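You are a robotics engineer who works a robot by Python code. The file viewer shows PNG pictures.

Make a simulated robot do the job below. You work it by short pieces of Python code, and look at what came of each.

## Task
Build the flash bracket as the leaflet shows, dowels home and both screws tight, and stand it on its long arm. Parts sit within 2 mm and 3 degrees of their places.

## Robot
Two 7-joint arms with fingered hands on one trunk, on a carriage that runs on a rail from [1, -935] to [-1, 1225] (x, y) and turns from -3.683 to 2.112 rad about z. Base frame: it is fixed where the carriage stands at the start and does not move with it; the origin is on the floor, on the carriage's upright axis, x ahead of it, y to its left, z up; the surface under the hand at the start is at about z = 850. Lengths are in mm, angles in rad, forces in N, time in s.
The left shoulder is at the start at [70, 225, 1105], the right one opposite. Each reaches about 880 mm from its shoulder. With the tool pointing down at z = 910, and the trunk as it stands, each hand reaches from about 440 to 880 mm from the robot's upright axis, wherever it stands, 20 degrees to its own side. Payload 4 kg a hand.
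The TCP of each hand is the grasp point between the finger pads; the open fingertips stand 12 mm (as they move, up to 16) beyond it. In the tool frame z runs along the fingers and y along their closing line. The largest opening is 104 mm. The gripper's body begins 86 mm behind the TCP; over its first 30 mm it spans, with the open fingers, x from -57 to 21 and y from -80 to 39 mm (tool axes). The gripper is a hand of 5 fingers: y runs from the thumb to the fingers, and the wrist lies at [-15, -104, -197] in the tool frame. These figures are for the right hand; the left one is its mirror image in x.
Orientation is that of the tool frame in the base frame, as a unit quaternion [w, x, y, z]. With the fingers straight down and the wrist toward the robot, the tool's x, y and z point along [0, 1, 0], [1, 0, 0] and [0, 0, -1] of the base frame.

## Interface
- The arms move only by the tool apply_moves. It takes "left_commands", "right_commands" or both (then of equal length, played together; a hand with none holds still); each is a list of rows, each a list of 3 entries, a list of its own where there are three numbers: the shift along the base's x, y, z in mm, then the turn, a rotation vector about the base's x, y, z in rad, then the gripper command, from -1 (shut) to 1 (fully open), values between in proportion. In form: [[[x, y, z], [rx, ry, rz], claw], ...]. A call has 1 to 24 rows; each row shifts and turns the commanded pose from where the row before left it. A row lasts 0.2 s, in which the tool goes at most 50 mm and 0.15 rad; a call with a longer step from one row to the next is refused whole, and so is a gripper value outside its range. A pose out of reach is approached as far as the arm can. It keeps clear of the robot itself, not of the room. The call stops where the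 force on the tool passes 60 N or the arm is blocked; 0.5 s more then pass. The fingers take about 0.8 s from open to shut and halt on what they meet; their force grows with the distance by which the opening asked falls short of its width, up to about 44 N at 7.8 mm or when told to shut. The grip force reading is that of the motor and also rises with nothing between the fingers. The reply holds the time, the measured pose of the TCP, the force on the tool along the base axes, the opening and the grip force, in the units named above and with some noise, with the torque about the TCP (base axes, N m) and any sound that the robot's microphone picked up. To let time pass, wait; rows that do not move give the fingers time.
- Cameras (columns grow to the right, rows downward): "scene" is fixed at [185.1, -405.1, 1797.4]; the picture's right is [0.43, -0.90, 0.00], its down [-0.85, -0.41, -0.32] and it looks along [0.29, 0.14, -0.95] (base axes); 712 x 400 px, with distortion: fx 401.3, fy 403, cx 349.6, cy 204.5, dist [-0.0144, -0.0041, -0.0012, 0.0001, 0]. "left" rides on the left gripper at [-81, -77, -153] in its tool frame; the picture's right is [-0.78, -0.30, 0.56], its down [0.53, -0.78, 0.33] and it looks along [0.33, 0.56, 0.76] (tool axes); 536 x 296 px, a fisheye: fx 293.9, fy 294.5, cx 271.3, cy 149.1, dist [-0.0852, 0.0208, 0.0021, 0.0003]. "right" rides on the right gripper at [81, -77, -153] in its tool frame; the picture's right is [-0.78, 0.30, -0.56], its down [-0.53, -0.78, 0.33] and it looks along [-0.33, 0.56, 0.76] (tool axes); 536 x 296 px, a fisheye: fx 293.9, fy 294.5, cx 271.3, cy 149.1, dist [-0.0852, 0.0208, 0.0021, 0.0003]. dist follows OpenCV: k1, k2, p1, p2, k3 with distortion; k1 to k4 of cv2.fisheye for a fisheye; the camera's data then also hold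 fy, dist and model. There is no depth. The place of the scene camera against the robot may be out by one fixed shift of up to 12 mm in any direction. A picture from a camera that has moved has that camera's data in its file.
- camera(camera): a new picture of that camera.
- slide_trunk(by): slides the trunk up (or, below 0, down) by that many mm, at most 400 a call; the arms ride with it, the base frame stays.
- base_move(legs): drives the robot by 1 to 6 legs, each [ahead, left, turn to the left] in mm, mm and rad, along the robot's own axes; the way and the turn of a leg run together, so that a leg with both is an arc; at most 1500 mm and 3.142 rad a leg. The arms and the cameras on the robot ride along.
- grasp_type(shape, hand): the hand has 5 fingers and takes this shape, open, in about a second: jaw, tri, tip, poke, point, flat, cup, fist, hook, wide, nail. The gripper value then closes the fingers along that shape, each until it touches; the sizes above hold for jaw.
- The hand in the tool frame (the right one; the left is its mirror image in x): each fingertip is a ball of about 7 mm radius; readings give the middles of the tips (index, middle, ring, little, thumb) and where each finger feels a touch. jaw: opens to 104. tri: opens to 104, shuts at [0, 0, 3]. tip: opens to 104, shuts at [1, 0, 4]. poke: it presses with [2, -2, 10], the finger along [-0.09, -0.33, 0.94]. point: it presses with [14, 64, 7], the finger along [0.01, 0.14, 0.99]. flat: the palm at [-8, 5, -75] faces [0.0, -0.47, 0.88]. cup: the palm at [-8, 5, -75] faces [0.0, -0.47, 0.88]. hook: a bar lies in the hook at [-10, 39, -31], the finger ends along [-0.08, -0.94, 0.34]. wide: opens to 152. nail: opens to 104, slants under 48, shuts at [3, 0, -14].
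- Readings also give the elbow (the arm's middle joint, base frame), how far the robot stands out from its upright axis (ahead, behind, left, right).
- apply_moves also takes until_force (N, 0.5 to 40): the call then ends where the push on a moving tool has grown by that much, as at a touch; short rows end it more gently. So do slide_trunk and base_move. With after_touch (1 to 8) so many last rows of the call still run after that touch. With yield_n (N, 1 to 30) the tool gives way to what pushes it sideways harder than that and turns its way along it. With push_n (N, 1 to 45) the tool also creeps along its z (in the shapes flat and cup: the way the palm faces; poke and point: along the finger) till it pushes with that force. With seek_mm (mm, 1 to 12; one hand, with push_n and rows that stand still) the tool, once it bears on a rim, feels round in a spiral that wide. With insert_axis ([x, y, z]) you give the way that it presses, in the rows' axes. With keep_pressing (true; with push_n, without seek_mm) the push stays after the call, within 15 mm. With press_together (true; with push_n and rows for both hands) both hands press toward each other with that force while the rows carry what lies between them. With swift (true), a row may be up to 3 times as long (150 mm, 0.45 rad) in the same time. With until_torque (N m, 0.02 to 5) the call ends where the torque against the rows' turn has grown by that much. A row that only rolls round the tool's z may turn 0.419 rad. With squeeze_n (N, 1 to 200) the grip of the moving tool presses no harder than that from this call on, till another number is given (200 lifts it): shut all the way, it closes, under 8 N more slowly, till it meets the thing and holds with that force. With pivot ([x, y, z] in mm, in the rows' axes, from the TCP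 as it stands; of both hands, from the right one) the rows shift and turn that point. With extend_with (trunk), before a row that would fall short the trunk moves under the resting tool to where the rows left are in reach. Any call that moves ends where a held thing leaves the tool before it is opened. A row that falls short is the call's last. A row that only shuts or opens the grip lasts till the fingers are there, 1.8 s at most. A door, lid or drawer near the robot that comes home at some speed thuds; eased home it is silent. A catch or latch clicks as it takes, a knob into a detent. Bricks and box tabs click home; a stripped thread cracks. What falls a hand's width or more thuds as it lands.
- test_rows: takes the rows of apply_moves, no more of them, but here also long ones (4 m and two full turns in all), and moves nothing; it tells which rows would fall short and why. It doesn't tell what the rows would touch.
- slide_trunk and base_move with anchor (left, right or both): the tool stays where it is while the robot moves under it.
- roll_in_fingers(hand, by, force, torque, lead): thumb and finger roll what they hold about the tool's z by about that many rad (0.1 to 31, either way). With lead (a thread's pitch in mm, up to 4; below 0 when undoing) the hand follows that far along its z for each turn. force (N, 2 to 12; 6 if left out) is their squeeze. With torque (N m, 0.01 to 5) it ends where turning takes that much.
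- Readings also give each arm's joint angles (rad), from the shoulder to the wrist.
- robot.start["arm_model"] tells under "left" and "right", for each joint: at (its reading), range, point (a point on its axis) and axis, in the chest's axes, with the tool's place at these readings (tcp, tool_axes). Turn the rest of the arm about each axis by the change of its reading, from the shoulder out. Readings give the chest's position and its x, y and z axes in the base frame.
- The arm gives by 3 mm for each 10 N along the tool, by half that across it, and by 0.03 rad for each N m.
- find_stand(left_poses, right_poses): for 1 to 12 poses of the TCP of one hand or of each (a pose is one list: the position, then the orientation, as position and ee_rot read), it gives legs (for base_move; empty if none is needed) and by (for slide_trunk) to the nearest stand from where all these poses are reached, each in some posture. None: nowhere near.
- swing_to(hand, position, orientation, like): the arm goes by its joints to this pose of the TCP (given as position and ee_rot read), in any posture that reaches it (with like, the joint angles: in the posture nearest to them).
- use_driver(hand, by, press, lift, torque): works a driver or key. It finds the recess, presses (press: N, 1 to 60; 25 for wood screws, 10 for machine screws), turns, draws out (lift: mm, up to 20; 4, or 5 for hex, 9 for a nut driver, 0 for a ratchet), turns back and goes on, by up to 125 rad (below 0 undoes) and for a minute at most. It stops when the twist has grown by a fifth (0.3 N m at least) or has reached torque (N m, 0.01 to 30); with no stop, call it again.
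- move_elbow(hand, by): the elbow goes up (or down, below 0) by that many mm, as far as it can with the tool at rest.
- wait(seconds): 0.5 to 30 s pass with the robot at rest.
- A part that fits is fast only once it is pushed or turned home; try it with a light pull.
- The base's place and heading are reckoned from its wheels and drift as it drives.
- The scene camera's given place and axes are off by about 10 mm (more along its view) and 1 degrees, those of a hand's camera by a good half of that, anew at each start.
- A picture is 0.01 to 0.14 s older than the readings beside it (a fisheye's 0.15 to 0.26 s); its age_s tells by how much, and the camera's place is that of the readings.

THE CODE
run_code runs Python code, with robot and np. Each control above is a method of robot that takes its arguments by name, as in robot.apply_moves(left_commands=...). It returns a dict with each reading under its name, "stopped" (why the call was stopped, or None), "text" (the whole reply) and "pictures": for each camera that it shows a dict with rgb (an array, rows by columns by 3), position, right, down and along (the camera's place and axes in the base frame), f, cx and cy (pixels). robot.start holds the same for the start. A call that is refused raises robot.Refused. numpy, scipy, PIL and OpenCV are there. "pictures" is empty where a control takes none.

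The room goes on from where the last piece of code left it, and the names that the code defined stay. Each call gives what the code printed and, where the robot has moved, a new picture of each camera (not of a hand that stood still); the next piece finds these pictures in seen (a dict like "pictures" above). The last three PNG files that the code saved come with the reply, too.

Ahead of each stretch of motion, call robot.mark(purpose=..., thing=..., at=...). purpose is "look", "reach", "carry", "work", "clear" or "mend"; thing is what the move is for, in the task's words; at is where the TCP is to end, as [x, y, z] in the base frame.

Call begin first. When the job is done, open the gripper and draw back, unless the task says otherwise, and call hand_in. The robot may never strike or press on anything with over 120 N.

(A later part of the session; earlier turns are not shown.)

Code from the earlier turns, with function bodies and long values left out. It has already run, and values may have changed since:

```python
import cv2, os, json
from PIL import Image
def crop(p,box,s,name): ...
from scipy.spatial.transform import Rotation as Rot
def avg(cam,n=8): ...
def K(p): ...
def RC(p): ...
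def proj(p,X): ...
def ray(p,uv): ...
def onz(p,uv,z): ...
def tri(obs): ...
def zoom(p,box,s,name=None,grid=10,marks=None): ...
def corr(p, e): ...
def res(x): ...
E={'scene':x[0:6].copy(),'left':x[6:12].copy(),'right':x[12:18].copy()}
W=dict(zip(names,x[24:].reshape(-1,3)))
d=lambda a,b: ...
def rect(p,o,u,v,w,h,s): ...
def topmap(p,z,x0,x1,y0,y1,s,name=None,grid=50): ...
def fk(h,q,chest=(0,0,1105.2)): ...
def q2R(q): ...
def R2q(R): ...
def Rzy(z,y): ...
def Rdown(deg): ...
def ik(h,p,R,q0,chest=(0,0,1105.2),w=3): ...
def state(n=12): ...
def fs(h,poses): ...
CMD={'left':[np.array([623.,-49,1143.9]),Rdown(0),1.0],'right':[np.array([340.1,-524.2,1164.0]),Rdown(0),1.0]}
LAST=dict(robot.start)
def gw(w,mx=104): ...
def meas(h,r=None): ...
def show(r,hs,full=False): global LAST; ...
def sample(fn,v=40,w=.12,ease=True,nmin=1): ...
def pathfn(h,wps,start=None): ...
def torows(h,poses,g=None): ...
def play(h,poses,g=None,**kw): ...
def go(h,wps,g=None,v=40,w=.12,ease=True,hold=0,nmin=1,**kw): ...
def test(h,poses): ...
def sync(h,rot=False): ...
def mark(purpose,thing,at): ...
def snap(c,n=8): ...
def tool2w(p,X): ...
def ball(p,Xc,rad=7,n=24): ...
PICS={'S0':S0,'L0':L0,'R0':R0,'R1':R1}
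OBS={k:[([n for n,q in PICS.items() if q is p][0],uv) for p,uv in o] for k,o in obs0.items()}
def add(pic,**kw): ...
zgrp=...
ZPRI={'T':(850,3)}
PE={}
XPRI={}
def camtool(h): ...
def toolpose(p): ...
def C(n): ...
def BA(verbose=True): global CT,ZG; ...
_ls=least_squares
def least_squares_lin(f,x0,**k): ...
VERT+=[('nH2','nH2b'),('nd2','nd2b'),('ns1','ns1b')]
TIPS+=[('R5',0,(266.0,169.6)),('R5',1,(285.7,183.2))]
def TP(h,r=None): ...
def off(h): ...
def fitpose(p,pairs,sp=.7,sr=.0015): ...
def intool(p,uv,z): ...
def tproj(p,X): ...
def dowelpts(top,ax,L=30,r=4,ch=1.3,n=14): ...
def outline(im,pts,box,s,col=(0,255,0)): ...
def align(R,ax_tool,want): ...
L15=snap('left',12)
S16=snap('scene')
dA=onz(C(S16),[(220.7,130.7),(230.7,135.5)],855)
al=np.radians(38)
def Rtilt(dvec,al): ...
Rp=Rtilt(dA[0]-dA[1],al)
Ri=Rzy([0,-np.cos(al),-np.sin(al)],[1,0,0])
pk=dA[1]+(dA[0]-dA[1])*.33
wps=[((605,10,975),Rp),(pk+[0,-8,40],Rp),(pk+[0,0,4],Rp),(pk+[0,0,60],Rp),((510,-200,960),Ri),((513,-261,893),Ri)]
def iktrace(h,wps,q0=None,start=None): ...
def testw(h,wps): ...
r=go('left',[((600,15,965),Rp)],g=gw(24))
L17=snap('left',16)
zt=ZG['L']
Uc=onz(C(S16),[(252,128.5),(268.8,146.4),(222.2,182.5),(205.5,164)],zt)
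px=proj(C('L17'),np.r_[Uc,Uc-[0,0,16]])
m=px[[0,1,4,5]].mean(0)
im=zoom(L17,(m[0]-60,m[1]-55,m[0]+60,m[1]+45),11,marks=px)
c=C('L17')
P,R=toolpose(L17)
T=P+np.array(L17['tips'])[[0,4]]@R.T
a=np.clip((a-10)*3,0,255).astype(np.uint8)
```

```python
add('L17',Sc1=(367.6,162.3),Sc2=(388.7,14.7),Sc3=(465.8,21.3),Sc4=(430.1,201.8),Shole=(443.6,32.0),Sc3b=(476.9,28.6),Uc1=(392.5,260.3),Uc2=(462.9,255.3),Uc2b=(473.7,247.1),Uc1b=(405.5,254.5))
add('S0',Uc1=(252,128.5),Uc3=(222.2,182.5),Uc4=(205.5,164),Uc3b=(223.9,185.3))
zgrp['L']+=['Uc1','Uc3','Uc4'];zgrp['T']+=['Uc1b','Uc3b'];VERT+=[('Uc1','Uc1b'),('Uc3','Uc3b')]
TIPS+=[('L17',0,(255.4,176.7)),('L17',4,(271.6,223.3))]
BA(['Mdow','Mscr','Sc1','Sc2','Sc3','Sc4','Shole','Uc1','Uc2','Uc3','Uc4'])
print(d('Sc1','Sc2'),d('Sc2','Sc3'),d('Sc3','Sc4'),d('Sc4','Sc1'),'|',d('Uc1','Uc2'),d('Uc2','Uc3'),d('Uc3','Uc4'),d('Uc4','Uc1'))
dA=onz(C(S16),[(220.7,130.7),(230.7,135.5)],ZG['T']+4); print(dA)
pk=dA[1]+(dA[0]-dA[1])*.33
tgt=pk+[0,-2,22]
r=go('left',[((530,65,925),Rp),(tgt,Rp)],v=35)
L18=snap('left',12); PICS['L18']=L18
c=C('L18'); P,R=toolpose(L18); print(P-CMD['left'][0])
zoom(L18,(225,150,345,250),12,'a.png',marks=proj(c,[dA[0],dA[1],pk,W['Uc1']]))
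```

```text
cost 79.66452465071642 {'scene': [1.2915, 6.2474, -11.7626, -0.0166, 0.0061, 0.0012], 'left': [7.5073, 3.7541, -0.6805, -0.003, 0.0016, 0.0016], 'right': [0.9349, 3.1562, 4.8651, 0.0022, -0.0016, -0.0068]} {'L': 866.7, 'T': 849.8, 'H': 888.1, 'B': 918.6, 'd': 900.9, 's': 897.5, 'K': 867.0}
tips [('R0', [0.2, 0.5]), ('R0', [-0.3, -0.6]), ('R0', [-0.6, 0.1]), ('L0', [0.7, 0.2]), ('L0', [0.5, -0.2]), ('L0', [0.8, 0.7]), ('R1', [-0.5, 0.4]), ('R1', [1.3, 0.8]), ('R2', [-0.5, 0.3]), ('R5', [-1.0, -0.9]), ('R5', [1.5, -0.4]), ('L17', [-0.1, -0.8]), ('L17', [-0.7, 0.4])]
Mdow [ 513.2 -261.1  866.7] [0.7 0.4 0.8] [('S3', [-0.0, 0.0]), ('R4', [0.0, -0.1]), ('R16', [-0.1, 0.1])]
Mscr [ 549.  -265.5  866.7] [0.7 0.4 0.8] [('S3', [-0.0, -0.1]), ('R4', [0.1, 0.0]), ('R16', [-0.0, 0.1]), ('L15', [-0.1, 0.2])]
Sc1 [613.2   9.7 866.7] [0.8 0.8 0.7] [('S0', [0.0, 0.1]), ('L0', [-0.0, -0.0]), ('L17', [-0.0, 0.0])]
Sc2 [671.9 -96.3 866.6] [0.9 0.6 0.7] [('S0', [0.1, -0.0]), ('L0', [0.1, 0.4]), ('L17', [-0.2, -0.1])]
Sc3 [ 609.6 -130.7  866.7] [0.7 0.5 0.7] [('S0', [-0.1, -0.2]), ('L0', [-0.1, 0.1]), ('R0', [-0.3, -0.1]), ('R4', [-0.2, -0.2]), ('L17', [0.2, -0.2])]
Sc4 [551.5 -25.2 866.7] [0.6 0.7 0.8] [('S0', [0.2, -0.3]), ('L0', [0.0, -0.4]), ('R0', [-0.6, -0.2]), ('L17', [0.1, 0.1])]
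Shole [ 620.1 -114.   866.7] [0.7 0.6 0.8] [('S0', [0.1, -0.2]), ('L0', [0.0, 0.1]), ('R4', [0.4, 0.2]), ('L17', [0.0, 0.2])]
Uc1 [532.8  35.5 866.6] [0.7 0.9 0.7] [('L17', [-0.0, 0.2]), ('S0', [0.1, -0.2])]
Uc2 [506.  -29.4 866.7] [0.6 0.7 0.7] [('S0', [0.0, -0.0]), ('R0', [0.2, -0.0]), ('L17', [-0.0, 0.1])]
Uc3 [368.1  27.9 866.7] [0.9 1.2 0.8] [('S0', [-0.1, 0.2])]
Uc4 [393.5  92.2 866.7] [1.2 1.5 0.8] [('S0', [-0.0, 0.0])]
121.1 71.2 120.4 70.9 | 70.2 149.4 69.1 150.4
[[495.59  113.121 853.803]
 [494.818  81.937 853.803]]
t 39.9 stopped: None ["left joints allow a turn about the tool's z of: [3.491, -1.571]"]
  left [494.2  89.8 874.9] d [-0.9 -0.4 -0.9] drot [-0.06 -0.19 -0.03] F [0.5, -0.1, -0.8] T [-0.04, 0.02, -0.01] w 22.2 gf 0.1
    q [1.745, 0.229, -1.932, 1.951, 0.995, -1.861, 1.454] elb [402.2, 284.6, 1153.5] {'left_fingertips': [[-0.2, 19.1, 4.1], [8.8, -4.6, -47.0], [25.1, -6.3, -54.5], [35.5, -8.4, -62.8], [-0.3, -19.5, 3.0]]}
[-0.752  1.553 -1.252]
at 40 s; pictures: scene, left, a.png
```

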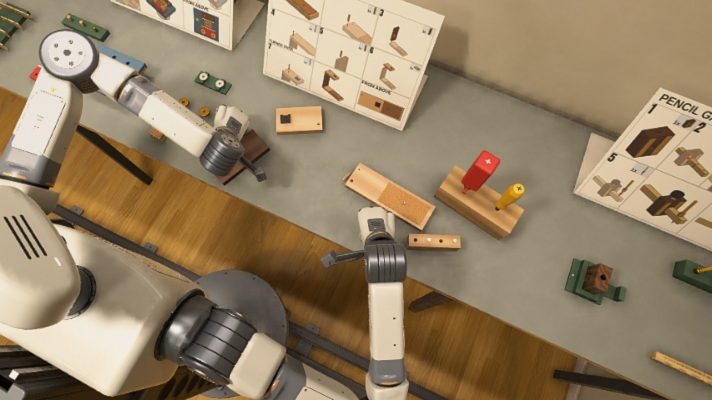

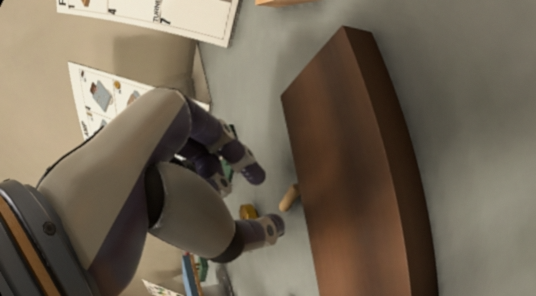

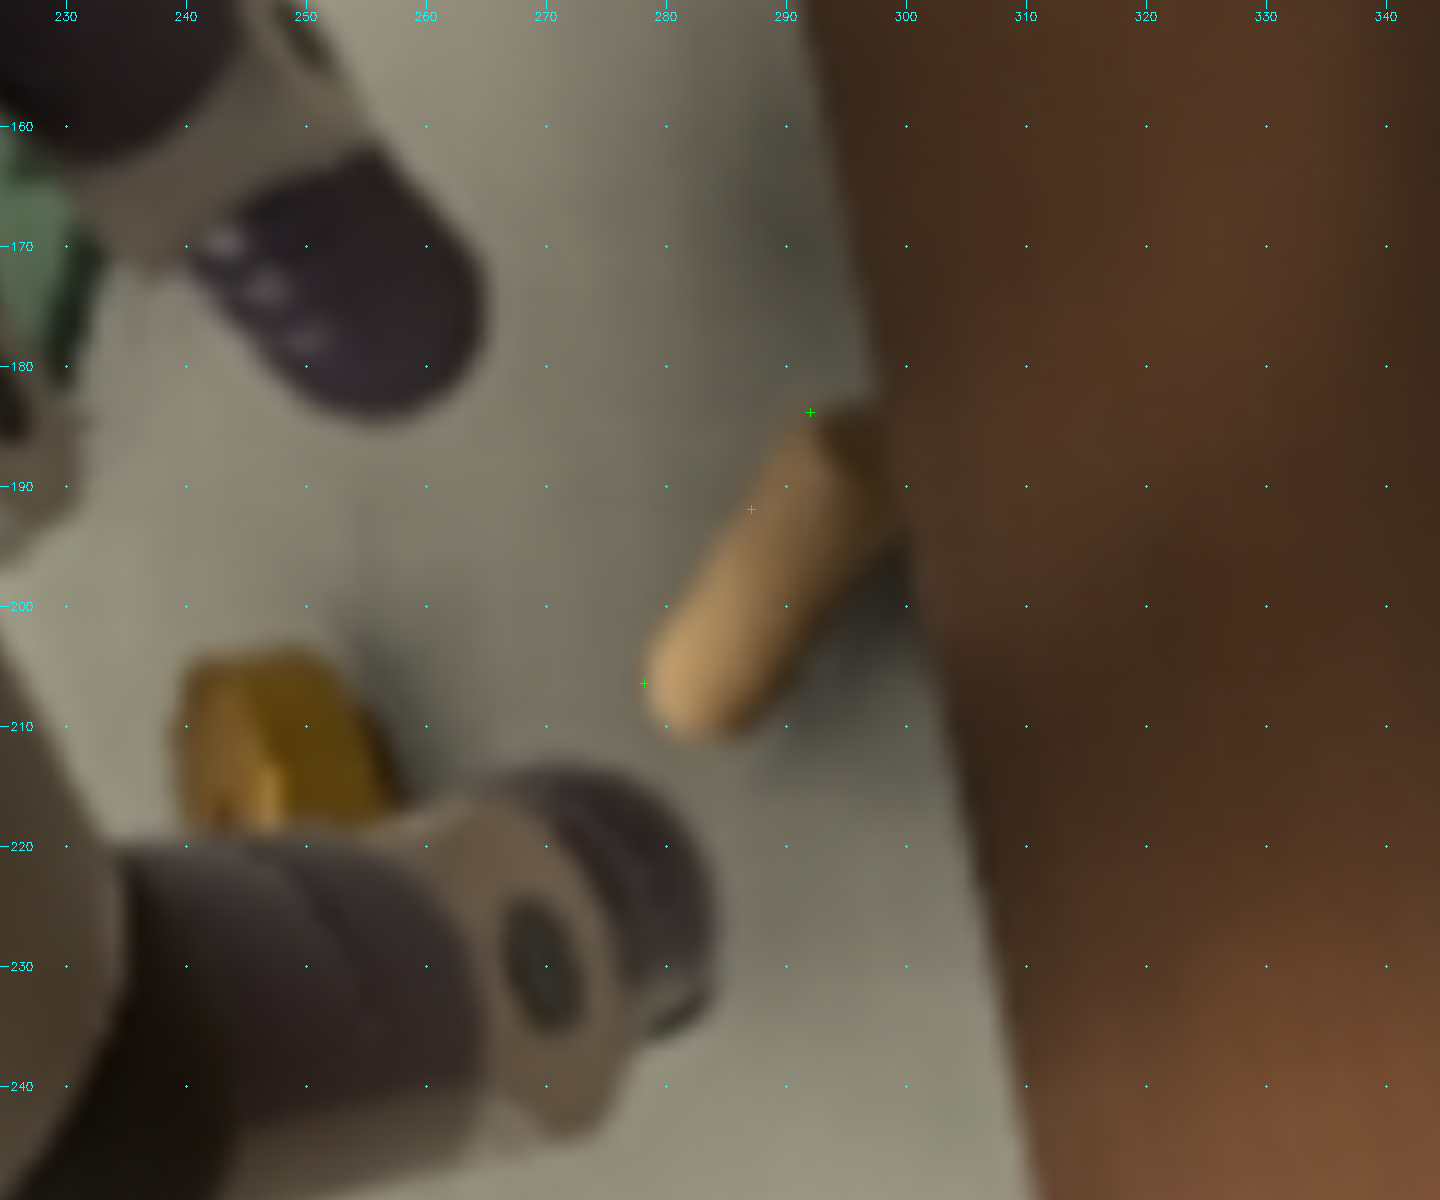

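```python
im=zoom(L18,(245,0,395,115),9,marks=proj(C('L18'),[W[k] for k in('Uc1','Uc2','Uc2b','Sc4')]))
Image.fromarray((255*(im/255.)**.6).astype(np.uint8)).save('a.png')
print(proj(C('L18'),[W[k] for k in('Uc1','Uc2','Uc2b','Sc4')]))
print(tri([(C('L18'),(295.3,188.0)),(C(S16),(230.7,135.5))]),tri([(C('L18'),(282.5,206.8)),(C(S16),(220.7,130.7))]))
```

```text
[[275.358  89.569]
 [336.622  14.463]
 [365.744  21.677]
 [294.441 -13.259]]
(array([494.301,  83.947, 851.226]), [array([-0.5, -2.3]), array([-0.5,  0.3])]) (array([496.648, 115.861, 849.157]), [array([-0.2, -0.7]), array([-0.2,  0.1])])
at 40 s; pictures: a.png
```

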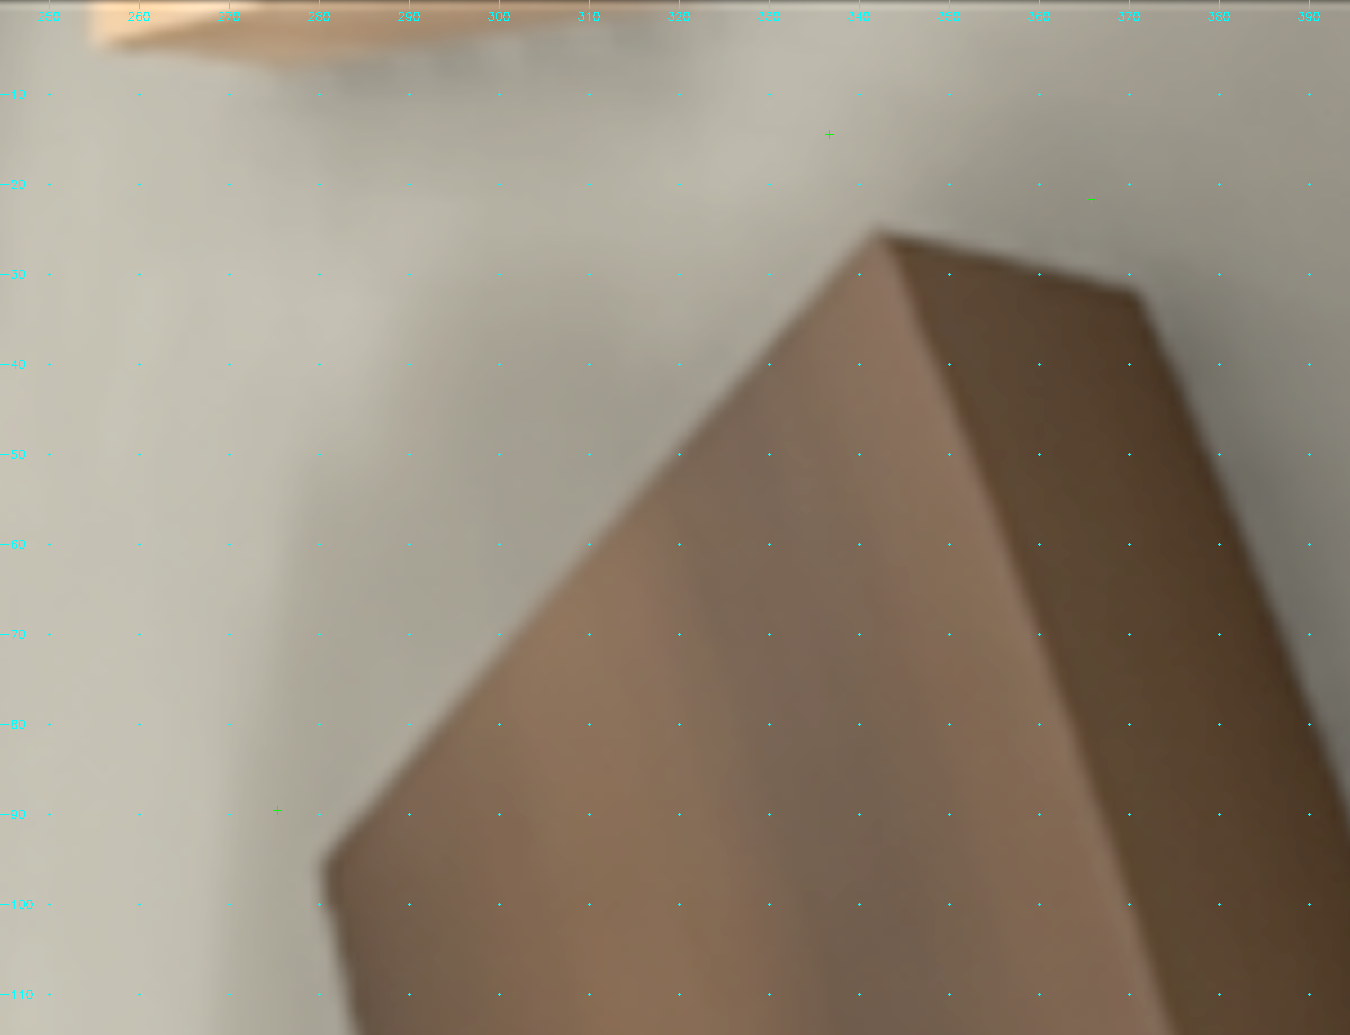

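```python
add('L18',Uc1=(279.9,95.3),Uc2=(341.8,24.8),Uc2b=(371.0,31.8),dA1=(295.3,188.0),dA0=(282.5,206.8))
PICS['S16']=S16; add('S16',dA1=(230.7,135.5),dA0=(220.9,130.8))
zgrp['dl']=['dA0','dA1']
print(proj(C('L18'),[W['Sc1'],W['Sc1']-[0,0,16]]))
add('L18',Sc1=(254.3,4.7))
SP=[.7,.0015]
def BA(verbose=True):
    global CT,ZG
    CT={h:camtool(h) for h in('left','right')}
    names=list(OBS); hp=[n for n in PICS if PICS[n]['cam']!='scene']; G=list(zgrp)
    for k in names:
        if k not in W:
            W[k]=tri([(C(n),uv) for n,uv in OBS[k]])[0] if len(OBS[k])>1 else onz(C(OBS[k][0][0]),OBS[k][0][1],880)[0]
    ix={k:i for i,k in enumerate(names)}
    bypic={n:([ix[k] for k in names for m,uv in OBS[k] if m==n],np.array([uv for k in names for m,uv in OBS[k] if m==n]).reshape(-1,2)) for n in PICS}
    tw=[(n,toolpose(PICS[n])[0]+toolpose(PICS[n])[1]@np.array(PICS[n]['tips'][i]),np.array(uv)) for n,i,uv in TIPS]
    def unpack(x):
        o=18+6*len(hp); return {'scene':x[0:6],'left':x[6:12],'right':x[12:18]},dict(zip(hp,x[18:o].reshape(-1,6))),dict(zip(G,x[o:o+len(G)])),x[o+len(G):].reshape(-1,3)
    def res(x):
        Ee,Pe,Z,X=unpack(x)
        r=[Ee['scene'][:3]/np.array([9,9,12]),Ee['scene'][3:]/.012,Ee['left'][:3]/4,Ee['left'][3:]/.008,Ee['right'][:3]/4,Ee['right'][3:]/.008]
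        r+=[[(Z[g]-m)/s] for g,(m,s) in ZPRI.items()]
        r+=[[(Z['L']-Z['T']-16.3)/.5]]
        if 'dl' in Z: r+=[[(Z['dl']-Z['T']-4)/.2]]
        r+=[(X[ix[k]]-m)/s for k,(m,s) in XPRI.items()]
        Cs={}
        for n,p in PICS.items():
            q=Cs[n]=corr(p,Ee[p['cam']])
            if n in Pe: q=corr(q,Pe[n]); r+=[Pe[n][:3]/SP[0],Pe[n][3:]/SP[1]]
            if len(bypic[n][0]): r.append((proj(q,X[bypic[n][0]])-bypic[n][1]).ravel()/.35)
        for n,Xt,uv in tw: r.append((proj(Cs[n],Xt)[0]-uv)/.8)
        for g in G: r.append((X[[ix[k] for k in zgrp[g]],2]-Z[g])/.2)
        for a,b in VERT: r.append((X[ix[a],:2]-X[ix[b],:2])/.3)
        return np.concatenate(r)
    x0=np.r_[E['scene'],E['left'],E['right'],np.concatenate([PE.get(n,np.zeros(6)) for n in hp]),[np.mean([W[k][2] for k in zgrp[g]]) for g in G],np.concatenate([W[k] for k in names])]
    s=_ls(res,x0,x_scale='jac',max_nfev=12)
    Ee,Pe,ZG,X=unpack(s.x); E.update(Ee);PE.update(Pe);W.update(dict(zip(names,X)))
    cov=np.sqrt(np.diag(np.linalg.pinv(s.jac.T@s.jac))); sd=dict(zip(names,unpack(cov)[3]))
    print('cost',round(s.cost,1),{k:v.round(4).tolist() for k,v in E.items()},{k:round(float(v),1) for k,v in ZG.items()})
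    print('tips',[(n,(proj(corr(PICS[n],E[PICS[n]['cam']]),Xt)[0]-uv).round(1).tolist()) for n,Xt,uv in tw])
    print('PE',{n:(PE[n]*[1,1,1,1000,1000,1000]).round(1).tolist() for n in hp})
    for k in (names if verbose is True else verbose): print(k,W[k].round(1),sd[k].round(1),[(n,(proj(C(n),W[k])[0]-uv).round(1).tolist()) for n,uv in OBS[k]])
BA(['Mdow','Sc1','Sc2','Sc3','Sc4','Uc1','Uc2','Uc2b','Uc3','Uc4','dA0','dA1'])
print(L18['position'],L18['meas'],L18['cmd'],toolpose(L18),CT)
```

```text
[[251.264   0.566]
 [270.436   2.85 ]]
cost 91.2 {'scene': [2.6423, 5.7149, -13.4487, -0.0172, 0.0044, 0.0002], 'left': [7.3151, 2.9811, -0.4257, -0.0052, 0.0016, 0.0027], 'right': [1.3759, 3.2279, 5.4346, 0.002, -0.0041, -0.0076]} {'L': 865.0, 'T': 847.9, 'H': 886.8, 'B': 917.1, 'd': 899.6, 's': 896.2, 'K': 865.8, 'dl': 851.9}
tips [('R0', [0.3, 0.3]), ('R0', [-0.1, -0.7]), ('R0', [-0.3, 0.0]), ('L0', [0.9, 0.1]), ('L0', [0.6, -0.3]), ('L0', [0.9, 0.7]), ('R1', [-0.5, 0.4]), ('R1', [1.2, 0.9]), ('R2', [-0.5, 0.3]), ('R5', [-1.0, -1.0]), ('R5', [1.6, -0.5]), ('L17', [0.2, -0.6]), ('L17', [-0.2, 0.7])]
PE {'L0': [-0.4, 0.2, 0.6, 0.2, -1.3, 0.5], 'R0': [1.2, 0.1, -0.0, 0.7, 0.7, -1.4], 'R1': [-0.1, 0.5, -0.1, -0.8, 0.4, 1.4], 'R2': [-0.2, 0.3, -0.1, -0.1, -0.2, 0.9], 'R3': [-0.9, -0.2, -0.2, 0.3, -1.1, -0.2], 'R4': [-0.2, -0.4, 0.2, 0.4, -0.2, -0.0], 'R5': [-0.5, -0.2, 0.3, -0.3, -0.1, -0.3], 'R8': [0.0, 0.0, -0.0, 0.0, -0.0, -0.0], 'R16': [-0.4, 0.4, 0.2, -0.6, -0.5, -0.1], 'L15': [-0.4, -0.0, 0.5, 0.1, -1.3, 0.1], 'L17': [0.0, 0.7, -0.1, 0.3, 0.8, 0.1], 'L18': [-1.3, -1.5, -1.2, -0.1, -0.6, -0.6]}
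Mdow [ 513.7 -260.8  865. ] [0.7 0.5 0.8] [('S3', [0.1, -0.0]), ('R4', [0.0, -0.1]), ('R16', [-0.1, 0.1])]
Sc1 [613.8  11.6 865.1] [0.9 0.8 0.8] [('S0', [0.0, -0.0]), ('L0', [-0.1, 0.0]), ('L17', [0.1, -0.1]), ('L18', [0.2, 0.1])]
Sc2 [672.8 -95.1 864.9] [1.  0.7 0.8] [('S0', [0.2, -0.1]), ('L0', [0.1, 0.3]), ('L17', [-0.1, -0.1])]
Sc3 [ 610.2 -129.8  865. ] [0.8 0.6 0.8] [('S0', [-0.0, -0.2]), ('L0', [-0.0, 0.0]), ('R0', [-0.1, -0.1]), ('R4', [-0.1, -0.1]), ('L17', [0.1, -0.0])]
Sc4 [551.6 -23.5 865. ] [0.7 0.8 0.8] [('S0', [0.1, -0.3]), ('L0', [-0.0, -0.3]), ('R0', [-0.6, -0.2]), ('L17', [0.2, 0.0])]
Uc1 [532.7  37.5 864.9] [0.8 0.9 0.8] [('L17', [0.2, -0.1]), ('S0', [-0.1, -0.2]), ('L18', [-0.2, 0.3])]
Uc2 [505.7 -27.3 864.9] [0.7 0.8 0.8] [('S0', [-0.3, 0.0]), ('R0', [0.0, 0.0]), ('L17', [-0.3, 0.3]), ('L18', [0.2, -0.2])]
Uc2b [505.5 -27.3 847.7] [0.7 0.8 0.8] [('S0', [-0.1, 0.4]), ('R0', [-0.4, -0.0]), ('L17', [-0.2, 0.2]), ('L18', [-0.2, -0.4])]
Uc3 [367.7  29.5 865. ] [0.9 1.3 0.8] [('S0', [-0.1, 0.2])]
Uc4 [393.1  94.1 865. ] [1.2 1.5 0.8] [('S0', [0.0, 0.0])]
dA0 [496.6 113.2 851.8] [0.9 1.4 0.8] [('L18', [-0.2, 0.2]), ('S16', [0.7, -0.1])]
dA1 [495.1  84.7 851.9] [0.9 1.2 0.8] [('L18', [0.1, -0.0]), ('S16', [-0.2, -0.2])]
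[413.6 -65.  946. ] (array([494.2,  89.8, 874.9]), array([[ 0.018,  1.   ,  0.018],
       [ 0.788, -0.025,  0.615],
       [ 0.615,  0.003, -0.789]])) (array([495.073,  90.227, 875.803]), array([[ 0.019,  1.   ,  0.015],
       [ 0.788, -0.025,  0.615],
       [ 0.616,  0.   , -0.788]])) (array([494.291,  91.285, 874.639]), array([[ 0.018,  1.   ,  0.016],
       [ 0.788, -0.024,  0.615],
       [ 0.615,  0.001, -0.789]])) {'left': (array([ -80.801,  -76.808, -153.624]), array([[-0.776,  0.535,  0.333],
       [-0.297, -0.777,  0.556],
       [ 0.556,  0.332,  0.762]])), 'right': (array([  80.69 ,  -75.612, -152.252]), array([[-0.776, -0.535, -0.334],
       [ 0.297, -0.777,  0.556],
       [-0.557,  0.332,  0.761]]))}
at 40 s; pictures: none, as the robot has not moved
```

```python
def TPn(n):
    p=PICS[n]; return toolpose(corr(p,PE.get(n,np.zeros(6))))
P,R=TPn('L18'); print(P)
dv=W['dA0']-W['dA1']; dv/=np.linalg.norm(dv); print(dv)
pk=W['dA1']+dv*9.5
ball_c=P+R@np.array([-.25,-.2,3.6]); dl=pk-ball_c; print(dl)
Rp2=Rtilt(dv,al)
p0=CMD['left'][0].copy()
tgt=p0+[dl[0],dl[1],dl[2]+3+6]
r=go('left',[(tgt,Rp2)],v=12)
r=play('left',[(tgt+[0,0,-z],Rp2) for z in np.arange(1.5,13,1.5)],until_force=2.5)
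L19=snap('left',12); print(toolpose(L19)[0])
im=zoom(L19,(225,150,315,240),12,grid=5);Image.fromarray((255*(im/255.)**.7).astype(np.uint8)).save('a.png')
```

```text
[495.114  89.841 876.322]
[ 0.052  0.999 -0.004]
[  0.605   2.33  -21.429]
t 41.0 stopped: None ["left joints allow a turn about the tool's z of: [3.491, -1.571]"]
  left [494.7  92.9 863.2] d [-1.   0.3 -0.2] drot [ 0.05  0.08 -0.02] F [-0.7, 0.4, -0.5] T [0.01, -0.02, -0.01] w 22.2 gf 0.1
    q [1.785, 0.208, -2.016, 1.958, 1.007, -1.78, 1.491] elb [400.2, 275.4, 1162.8] {'left_fingertips': [[-0.2, 19.1, 4.1], [8.8, -4.6, -47.0], [25.1, -6.3, -54.5], [35.5, -8.4, -62.8], [-0.3, -19.5, 3.0]]}
t 42.1 stopped: stopped in row 3 (left hand): the force on the tool changed by as much as was asked; the commanded pose now lies on the row's line, as far along as the tool got ["left joints allow a turn about the tool's z of: [3.491, -1.571]", "stopped in row 3 (left hand): the force on the tool changed by as much as was asked; the commanded pose now lies on the row's line, as far along as the tool got"]
  left [496.7  92.1 861.4] d [ 1.  -0.5 10. ] drot [-0.1   0.03  0.14] F [-0.1, -0.1, 0.3] T [0.01, -0.01, -0.04] w 22.2 gf 0.1
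    q [1.782, 0.206, -2.018, 1.955, 1.005, -1.782, 1.491] elb [402.0, 276.7, 1163.4] {'left_fingertips': [[-0.2, 19.1, 4.1], [8.8, -4.6, -47.0], [25.1, -6.3, -54.5], [35.5, -8.4, -62.8], [-0.3, -19.5, 3.0]]}
[496.556  92.454 861.509]
at 42 s; pictures: scene, left, a.png
```

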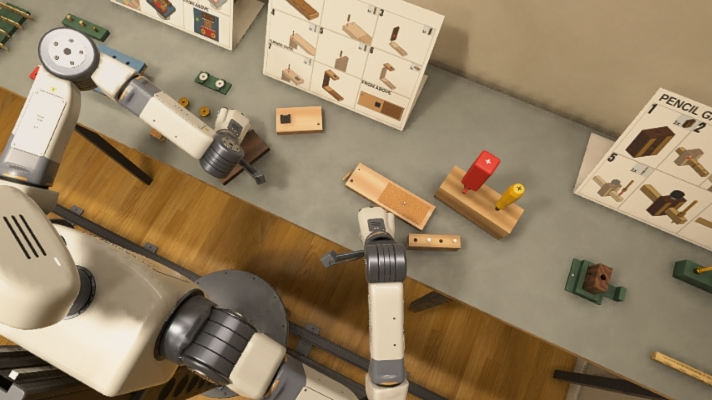

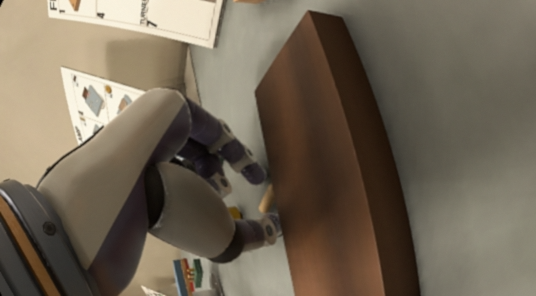

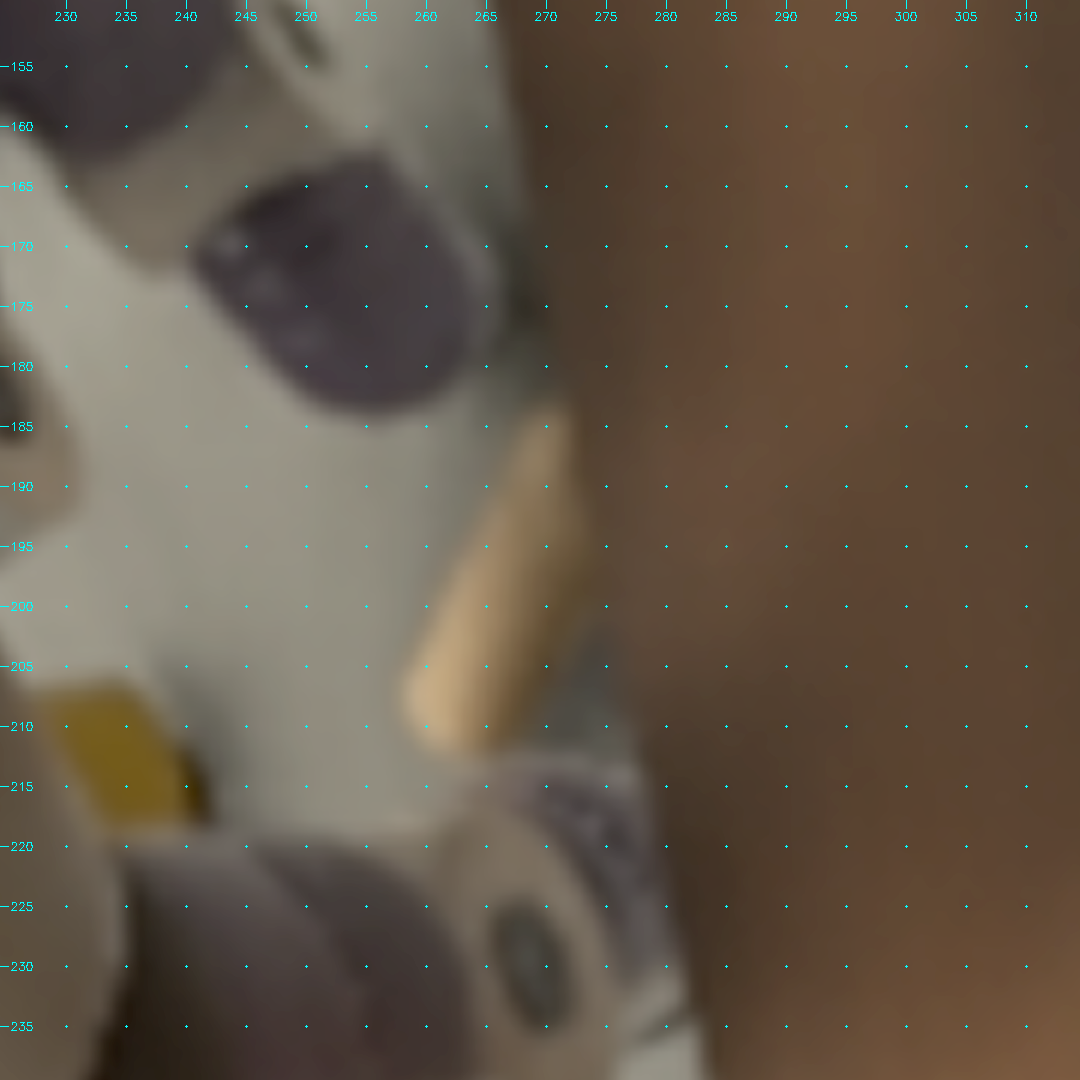

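```python
CMD['left'][0]=np.array([tgt[0],tgt[1],861.5])
try:
    r=robot.apply_moves(left_commands=[[[0,0,0],[0,0,0],gw(24)]]*2+[[[0,0,0],[0,0,0],-1]]*2,push_n=3.5,insert_axis=[0,0,-1],squeeze_n=5)
    CMD['left'][2]=-1; show(r,['left'])
except robot.Refused as e: print('refused',e)
L20=snap('left',12); print(toolpose(L20)[0])
im=zoom(L20,(225,150,315,240),12,grid=5);Image.fromarray((255*(im/255.)**.7).astype(np.uint8)).save('a.png')
```

```text
t 43.5 stopped: None ["left joints allow a turn about the tool's z of: [3.491, -1.571]"]
  left [496.   92.2 862.7] d [ 0.3 -0.4  1.2] drot [-0.01 -0.43  0.23] F [2.1, -0.2, 5.9] T [0.01, -0.06, 0.02] w 0.2 gf 2.5
    q [1.782, 0.208, -2.019, 1.957, 1.0, -1.784, 1.494] elb [402.0, 276.7, 1163.4] {'left_mean force': [1.22, -0.34, 3.58], 'left_fingertips': [[-0.8, 10.4, 5.9], [8.8, -4.6, -47.0], [25.1, -6.3, -54.5], [35.5, -8.4, -62.8], [0.6, -8.0, 3.4]], 'left_touch': [[-3.1, 10.9, 10.8], None, None, None, [-2.2, -3.7, 5.4]]}
[496.402  93.878 861.596]
at 43 s; pictures: scene, left, a.png
```

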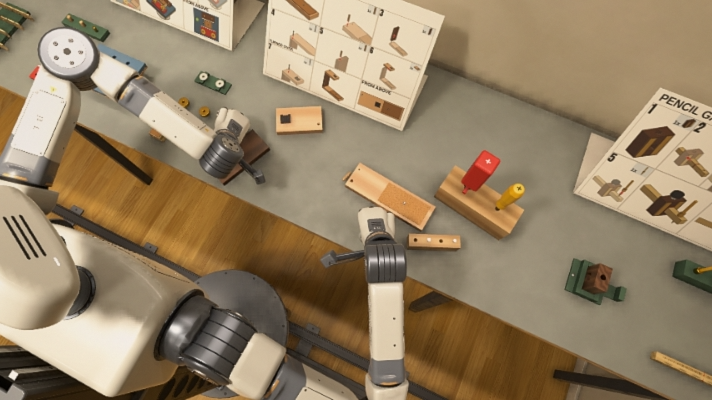

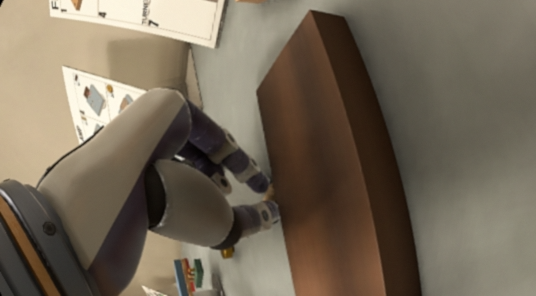

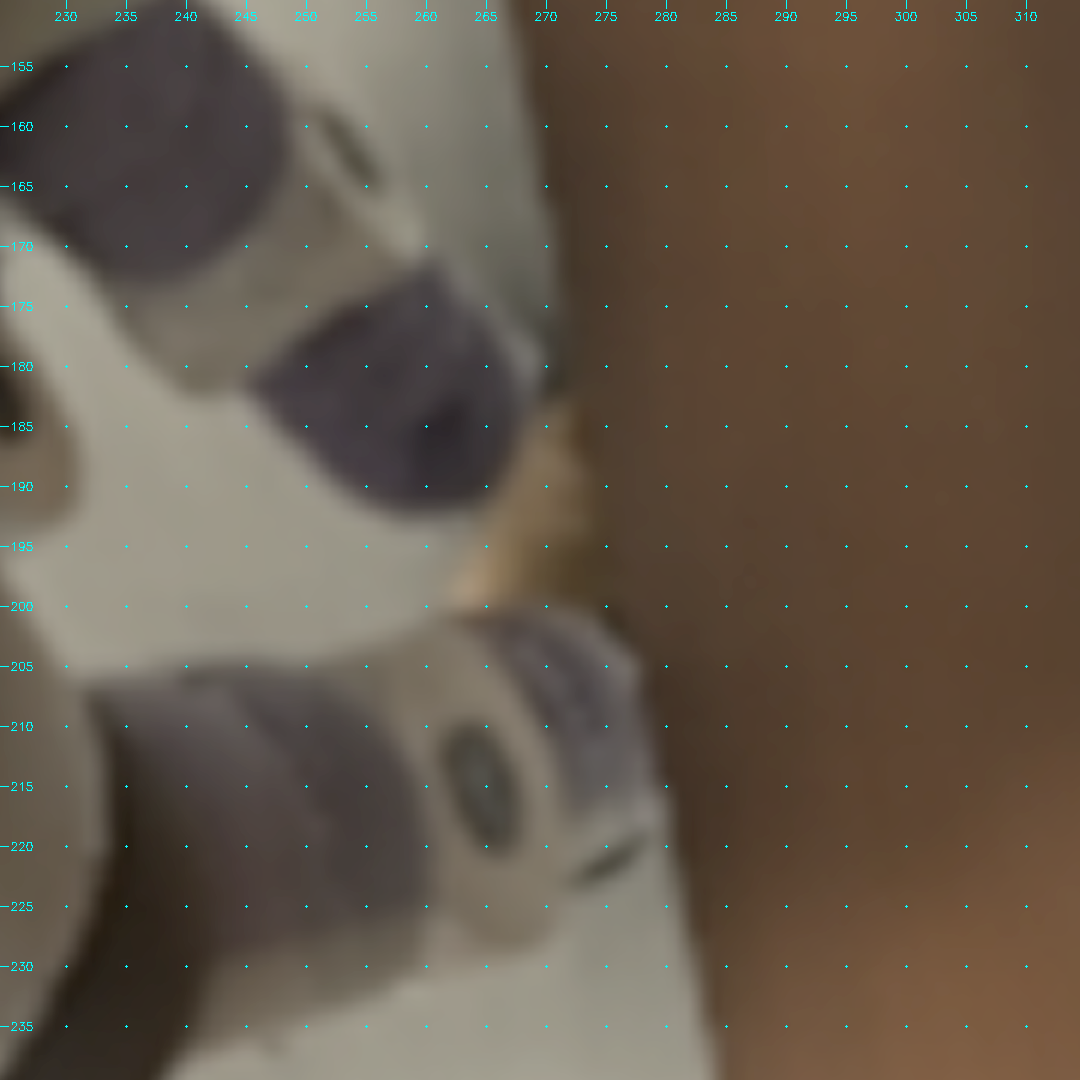

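```python
CMD['left'][0]=np.array([495.7,92.6,861.0])
P0,R0_=CMD['left'][:2]; piv=P0+R0_@np.array([-.5,8,5])
poses=[]
for a in (-2.7,-5.4,-8):
    Q=Rot.from_rotvec(np.radians(a)*dv*[1,1,0]).as_matrix(); poses.append((piv+Q@(P0-piv),Q@R0_))
r=play('left',poses,g=gw(14))
r=robot.apply_moves(left_commands=[[[0,0,0],[0,0,0],gw(14)]]*1+[[[0,0,0],[0,0,0],-1]]*4,push_n=4,insert_axis=[0,0,-1],squeeze_n=5)
CMD['left'][2]=-1; show(r,['left'])
L21=snap('left',12); P,R=toolpose(L21); print(P)
print('tips z',(P+np.array(r['left_fingertips'])[[0,4]]@R.T), [None if t is None else P+R@t for t in r.get('left_touch',[])])
im=zoom(L21,(225,150,315,240),12,grid=5);Image.fromarray((255*(im/255.)**.7).astype(np.uint8)).save('a.png')
```

```text
t 46.2 stopped: None ["left joints allow a turn about the tool's z of: [4.189, -1.571]"]
  left [496.1  92.6 861.7] d [ 0.9 -0.   1.9] drot [0.01 0.1  0.23] F [0.0, -2.0, 9.3] T [0.07, 0.14, 0.0] w 14.4 gf 0.0
    q [1.772, 0.183, -2.056, 2.007, 0.899, -1.845, 1.62] elb [404.2, 266.6, 1158.3] {'left_fingertips': [[-1.0, 14.3, 3.7], [8.8, -4.6, -47.0], [25.1, -6.3, -54.5], [35.5, -8.4, -62.8], [2.4, -13.5, 2.5]], 'left_touch': [None, None, None, None, [-1.5, -16.7, 11.0]]}
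t 48.3 stopped: None ["left joints allow a turn about the tool's z of: [4.189, -1.571]"]
  left [495.9  93.2 862.7] d [0.7 0.6 2.9] drot [-0.15 -0.11  0.32] F [0.2, -1.1, 4.4] T [0.03, -0.01, -0.03] w 0.0 gf 4.9
    q [1.772, 0.188, -2.056, 2.012, 0.895, -1.845, 1.623] elb [399.0, 269.3, 1161.5] {'left_mean force': [-0.33, -0.12, 4.38], 'left_fingertips': [[-1.1, 6.4, 3.7], [9.1, -3.3, -56.1], [25.2, -6.0, -62.9], [36.7, -5.7, -69.0], [1.3, -9.1, 2.9]], 'left_touch': [[-1.9, 2.2, 6.7], None, None, None, [0.0, -5.4, 5.4]]}
[495.118  92.747 861.44 ]
tips z [[502.022  93.825 858.789]
 [486.465  95.971 858.676]] [array([498.332,  95.214, 855.364]), None, None, None, array([490.54 ,  96.287, 856.457])]
at 48 s; pictures: scene, left, a.png
```

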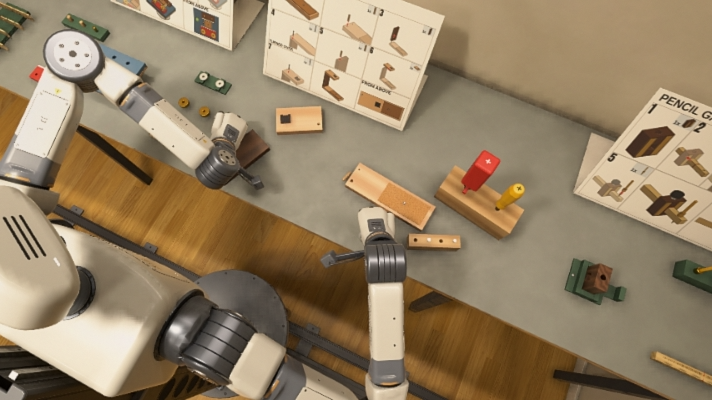

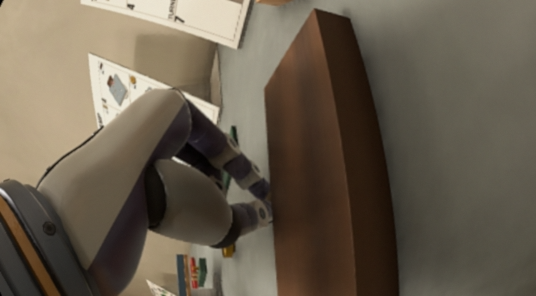

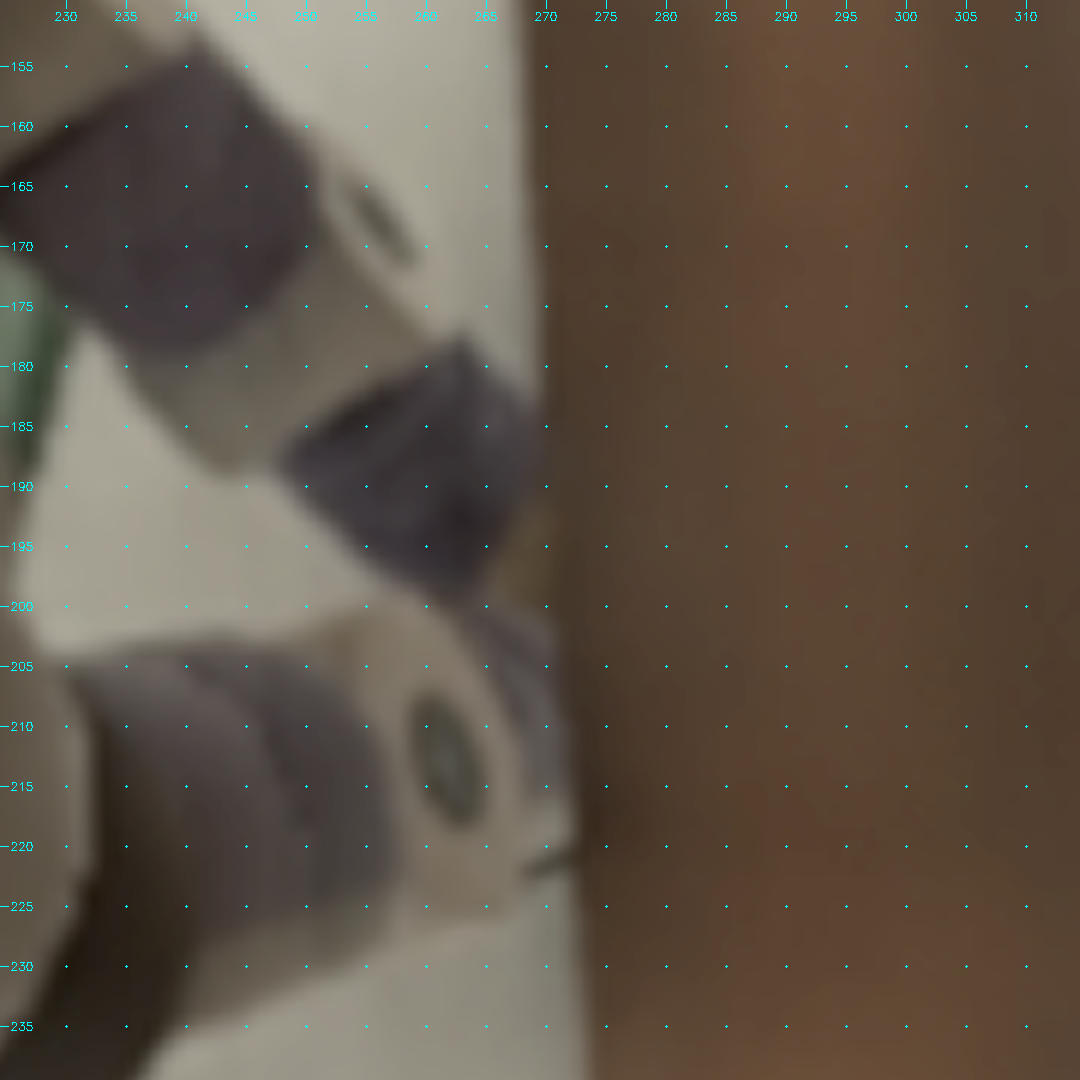

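```python
CMD['left'][0]=np.array([495.3,92.7,861.3]); p0=CMD['left'][0].copy(); Rp3=CMD['left'][1]
r=play('left',[(p0+[0,0,z],Rp3) for z in (2,5,10,16,21,24)])
L22=snap('left',12); P,R=toolpose(L22); print(P)
im=zoom(L22,(225,150,315,240),12,grid=5);Image.fromarray((255*(im/255.)**.7).astype(np.uint8)).save('a.png')
```

```text
t 49.9 stopped: None ["left joints allow a turn about the tool's z of: [4.189, -1.571]"]
  left [496.1  93.  884.2] d [ 0.8  0.3 -1.1] drot [-0.25  0.    0.26] F [-0.6, 0.3, -0.4] T [0.01, 0.01, 0.03] w 0.0 gf 5.0
    q [1.808, 0.206, -2.014, 2.03, 0.93, -1.862, 1.592] elb [398.5, 278.3, 1171.6] {'left_fingertips': [[-1.5, 2.4, 3.3], [9.6, -1.5, -57.0], [25.0, -4.1, -64.3], [36.7, -5.7, -69.0], [1.2, -5.6, 2.0]]}
[494.8    91.309 884.004]
at 50 s; pictures: scene, left, a.png
```

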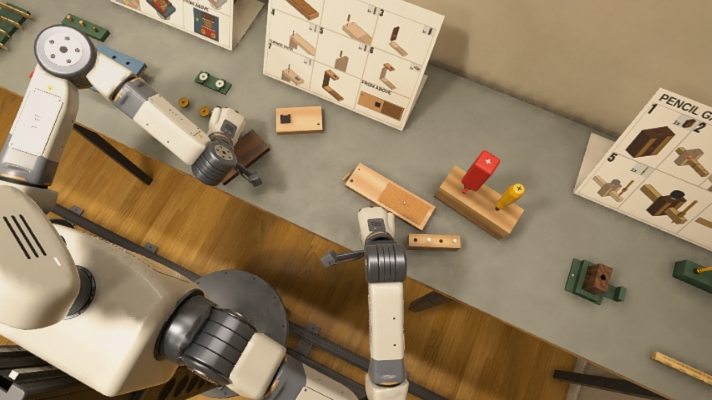

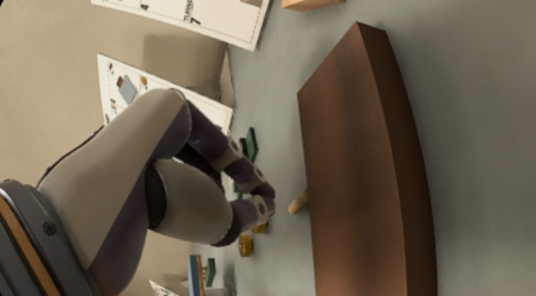

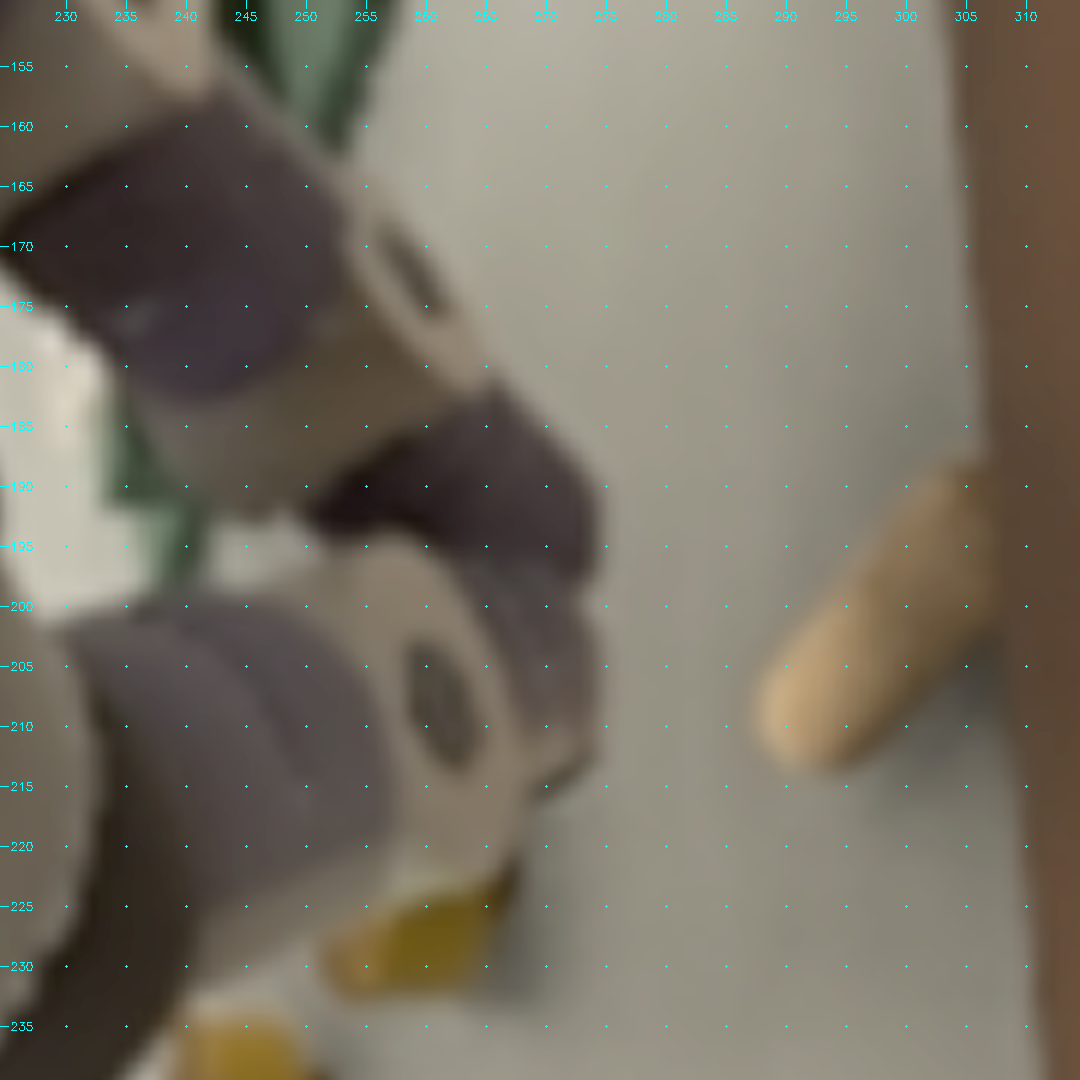

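```python
mark('mend','dropped dowel',[495.5,103,850])
Rn=Rdown(-3)
r=go('left',[((495.5,102,888),Rn)],g=gw(30),v=20)
r=robot.grasp_type(shape='nail',hand='left'); CMD['left'][2]=1.0; show(r,['left'])
r=go('left',[((495.5,102,872),Rn)],g=gw(20),v=5)
L23=snap('left',12); PICS['L23']=L23; P,R=toolpose(L23); print(P)
im=zoom(L23,(200,120,350,250),9,grid=10,marks=proj(C('L23'),[W['dA0'],W['dA1'],W['Uc1']]));Image.fromarray((255*(im/255.)**.7).astype(np.uint8)).save('a.png')
```

```text
t 52.0 stopped: None ["left joints allow a turn about the tool's z of: [4.189, -1.745]"]
  left [497.1 101.7 886.5] d [ 1.6 -0.3 -1.5] drot [-0.08  0.08  0.08] F [-0.6, -0.5, 0.2] T [-0.02, -0.01, 0.02] w 29.4 gf 0.1
    q [1.78, 0.705, -1.871, 2.19, 0.942, -1.292, 1.58] elb [335.2, 431.3, 1157.4] {'left_fingertips': [[0.3, 22.7, 3.9], [7.9, -3.8, -46.9], [25.5, -7.3, -55.0], [37.4, -7.3, -62.0], [0.3, -22.5, 3.1]]}
t 52.9 stopped: None []
  left [497.  101.8 886.5] d [ 1.5 -0.2 -1.5] drot [-0.08  0.08  0.08] F [0.1, -0.2, -0.4] T [0.02, -0.02, -0.01] w 96.4 gf 0.1
    q [1.78, 0.705, -1.871, 2.19, 0.942, -1.292, 1.58] elb [337.6, 433.0, 1154.1] {'left_fingertips': [[0.0, 57.9, 2.0], [8.6, -3.8, -47.0], [25.5, -7.3, -55.0], [37.4, -7.3, -62.0], [0.2, -57.9, 1.9]]}
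t 54.7 stopped: None ["left joints allow a turn about the tool's z of: [4.189, -1.745]"]
  left [495.3 102.6 869.8] d [-0.2  0.6 -2.2] drot [-0.08  0.08  0.08] F [0.3, -0.8, -0.3] T [-0.01, 0.0, 0.04] w 25.9 gf 0.2
    q [1.745, 0.7, -1.887, 2.185, 0.895, -1.283, 1.595] elb [339.0, 430.1, 1145.0] {'left_fingertips': [[-1.7, 18.5, -14.0], [8.6, -3.8, -47.0], [25.5, -7.3, -55.0], [36.2, -8.2, -62.0], [-1.8, -22.8, -15.0]]}
[495.142 101.096 869.248]
at 55 s; pictures: scene, left, a.png
```

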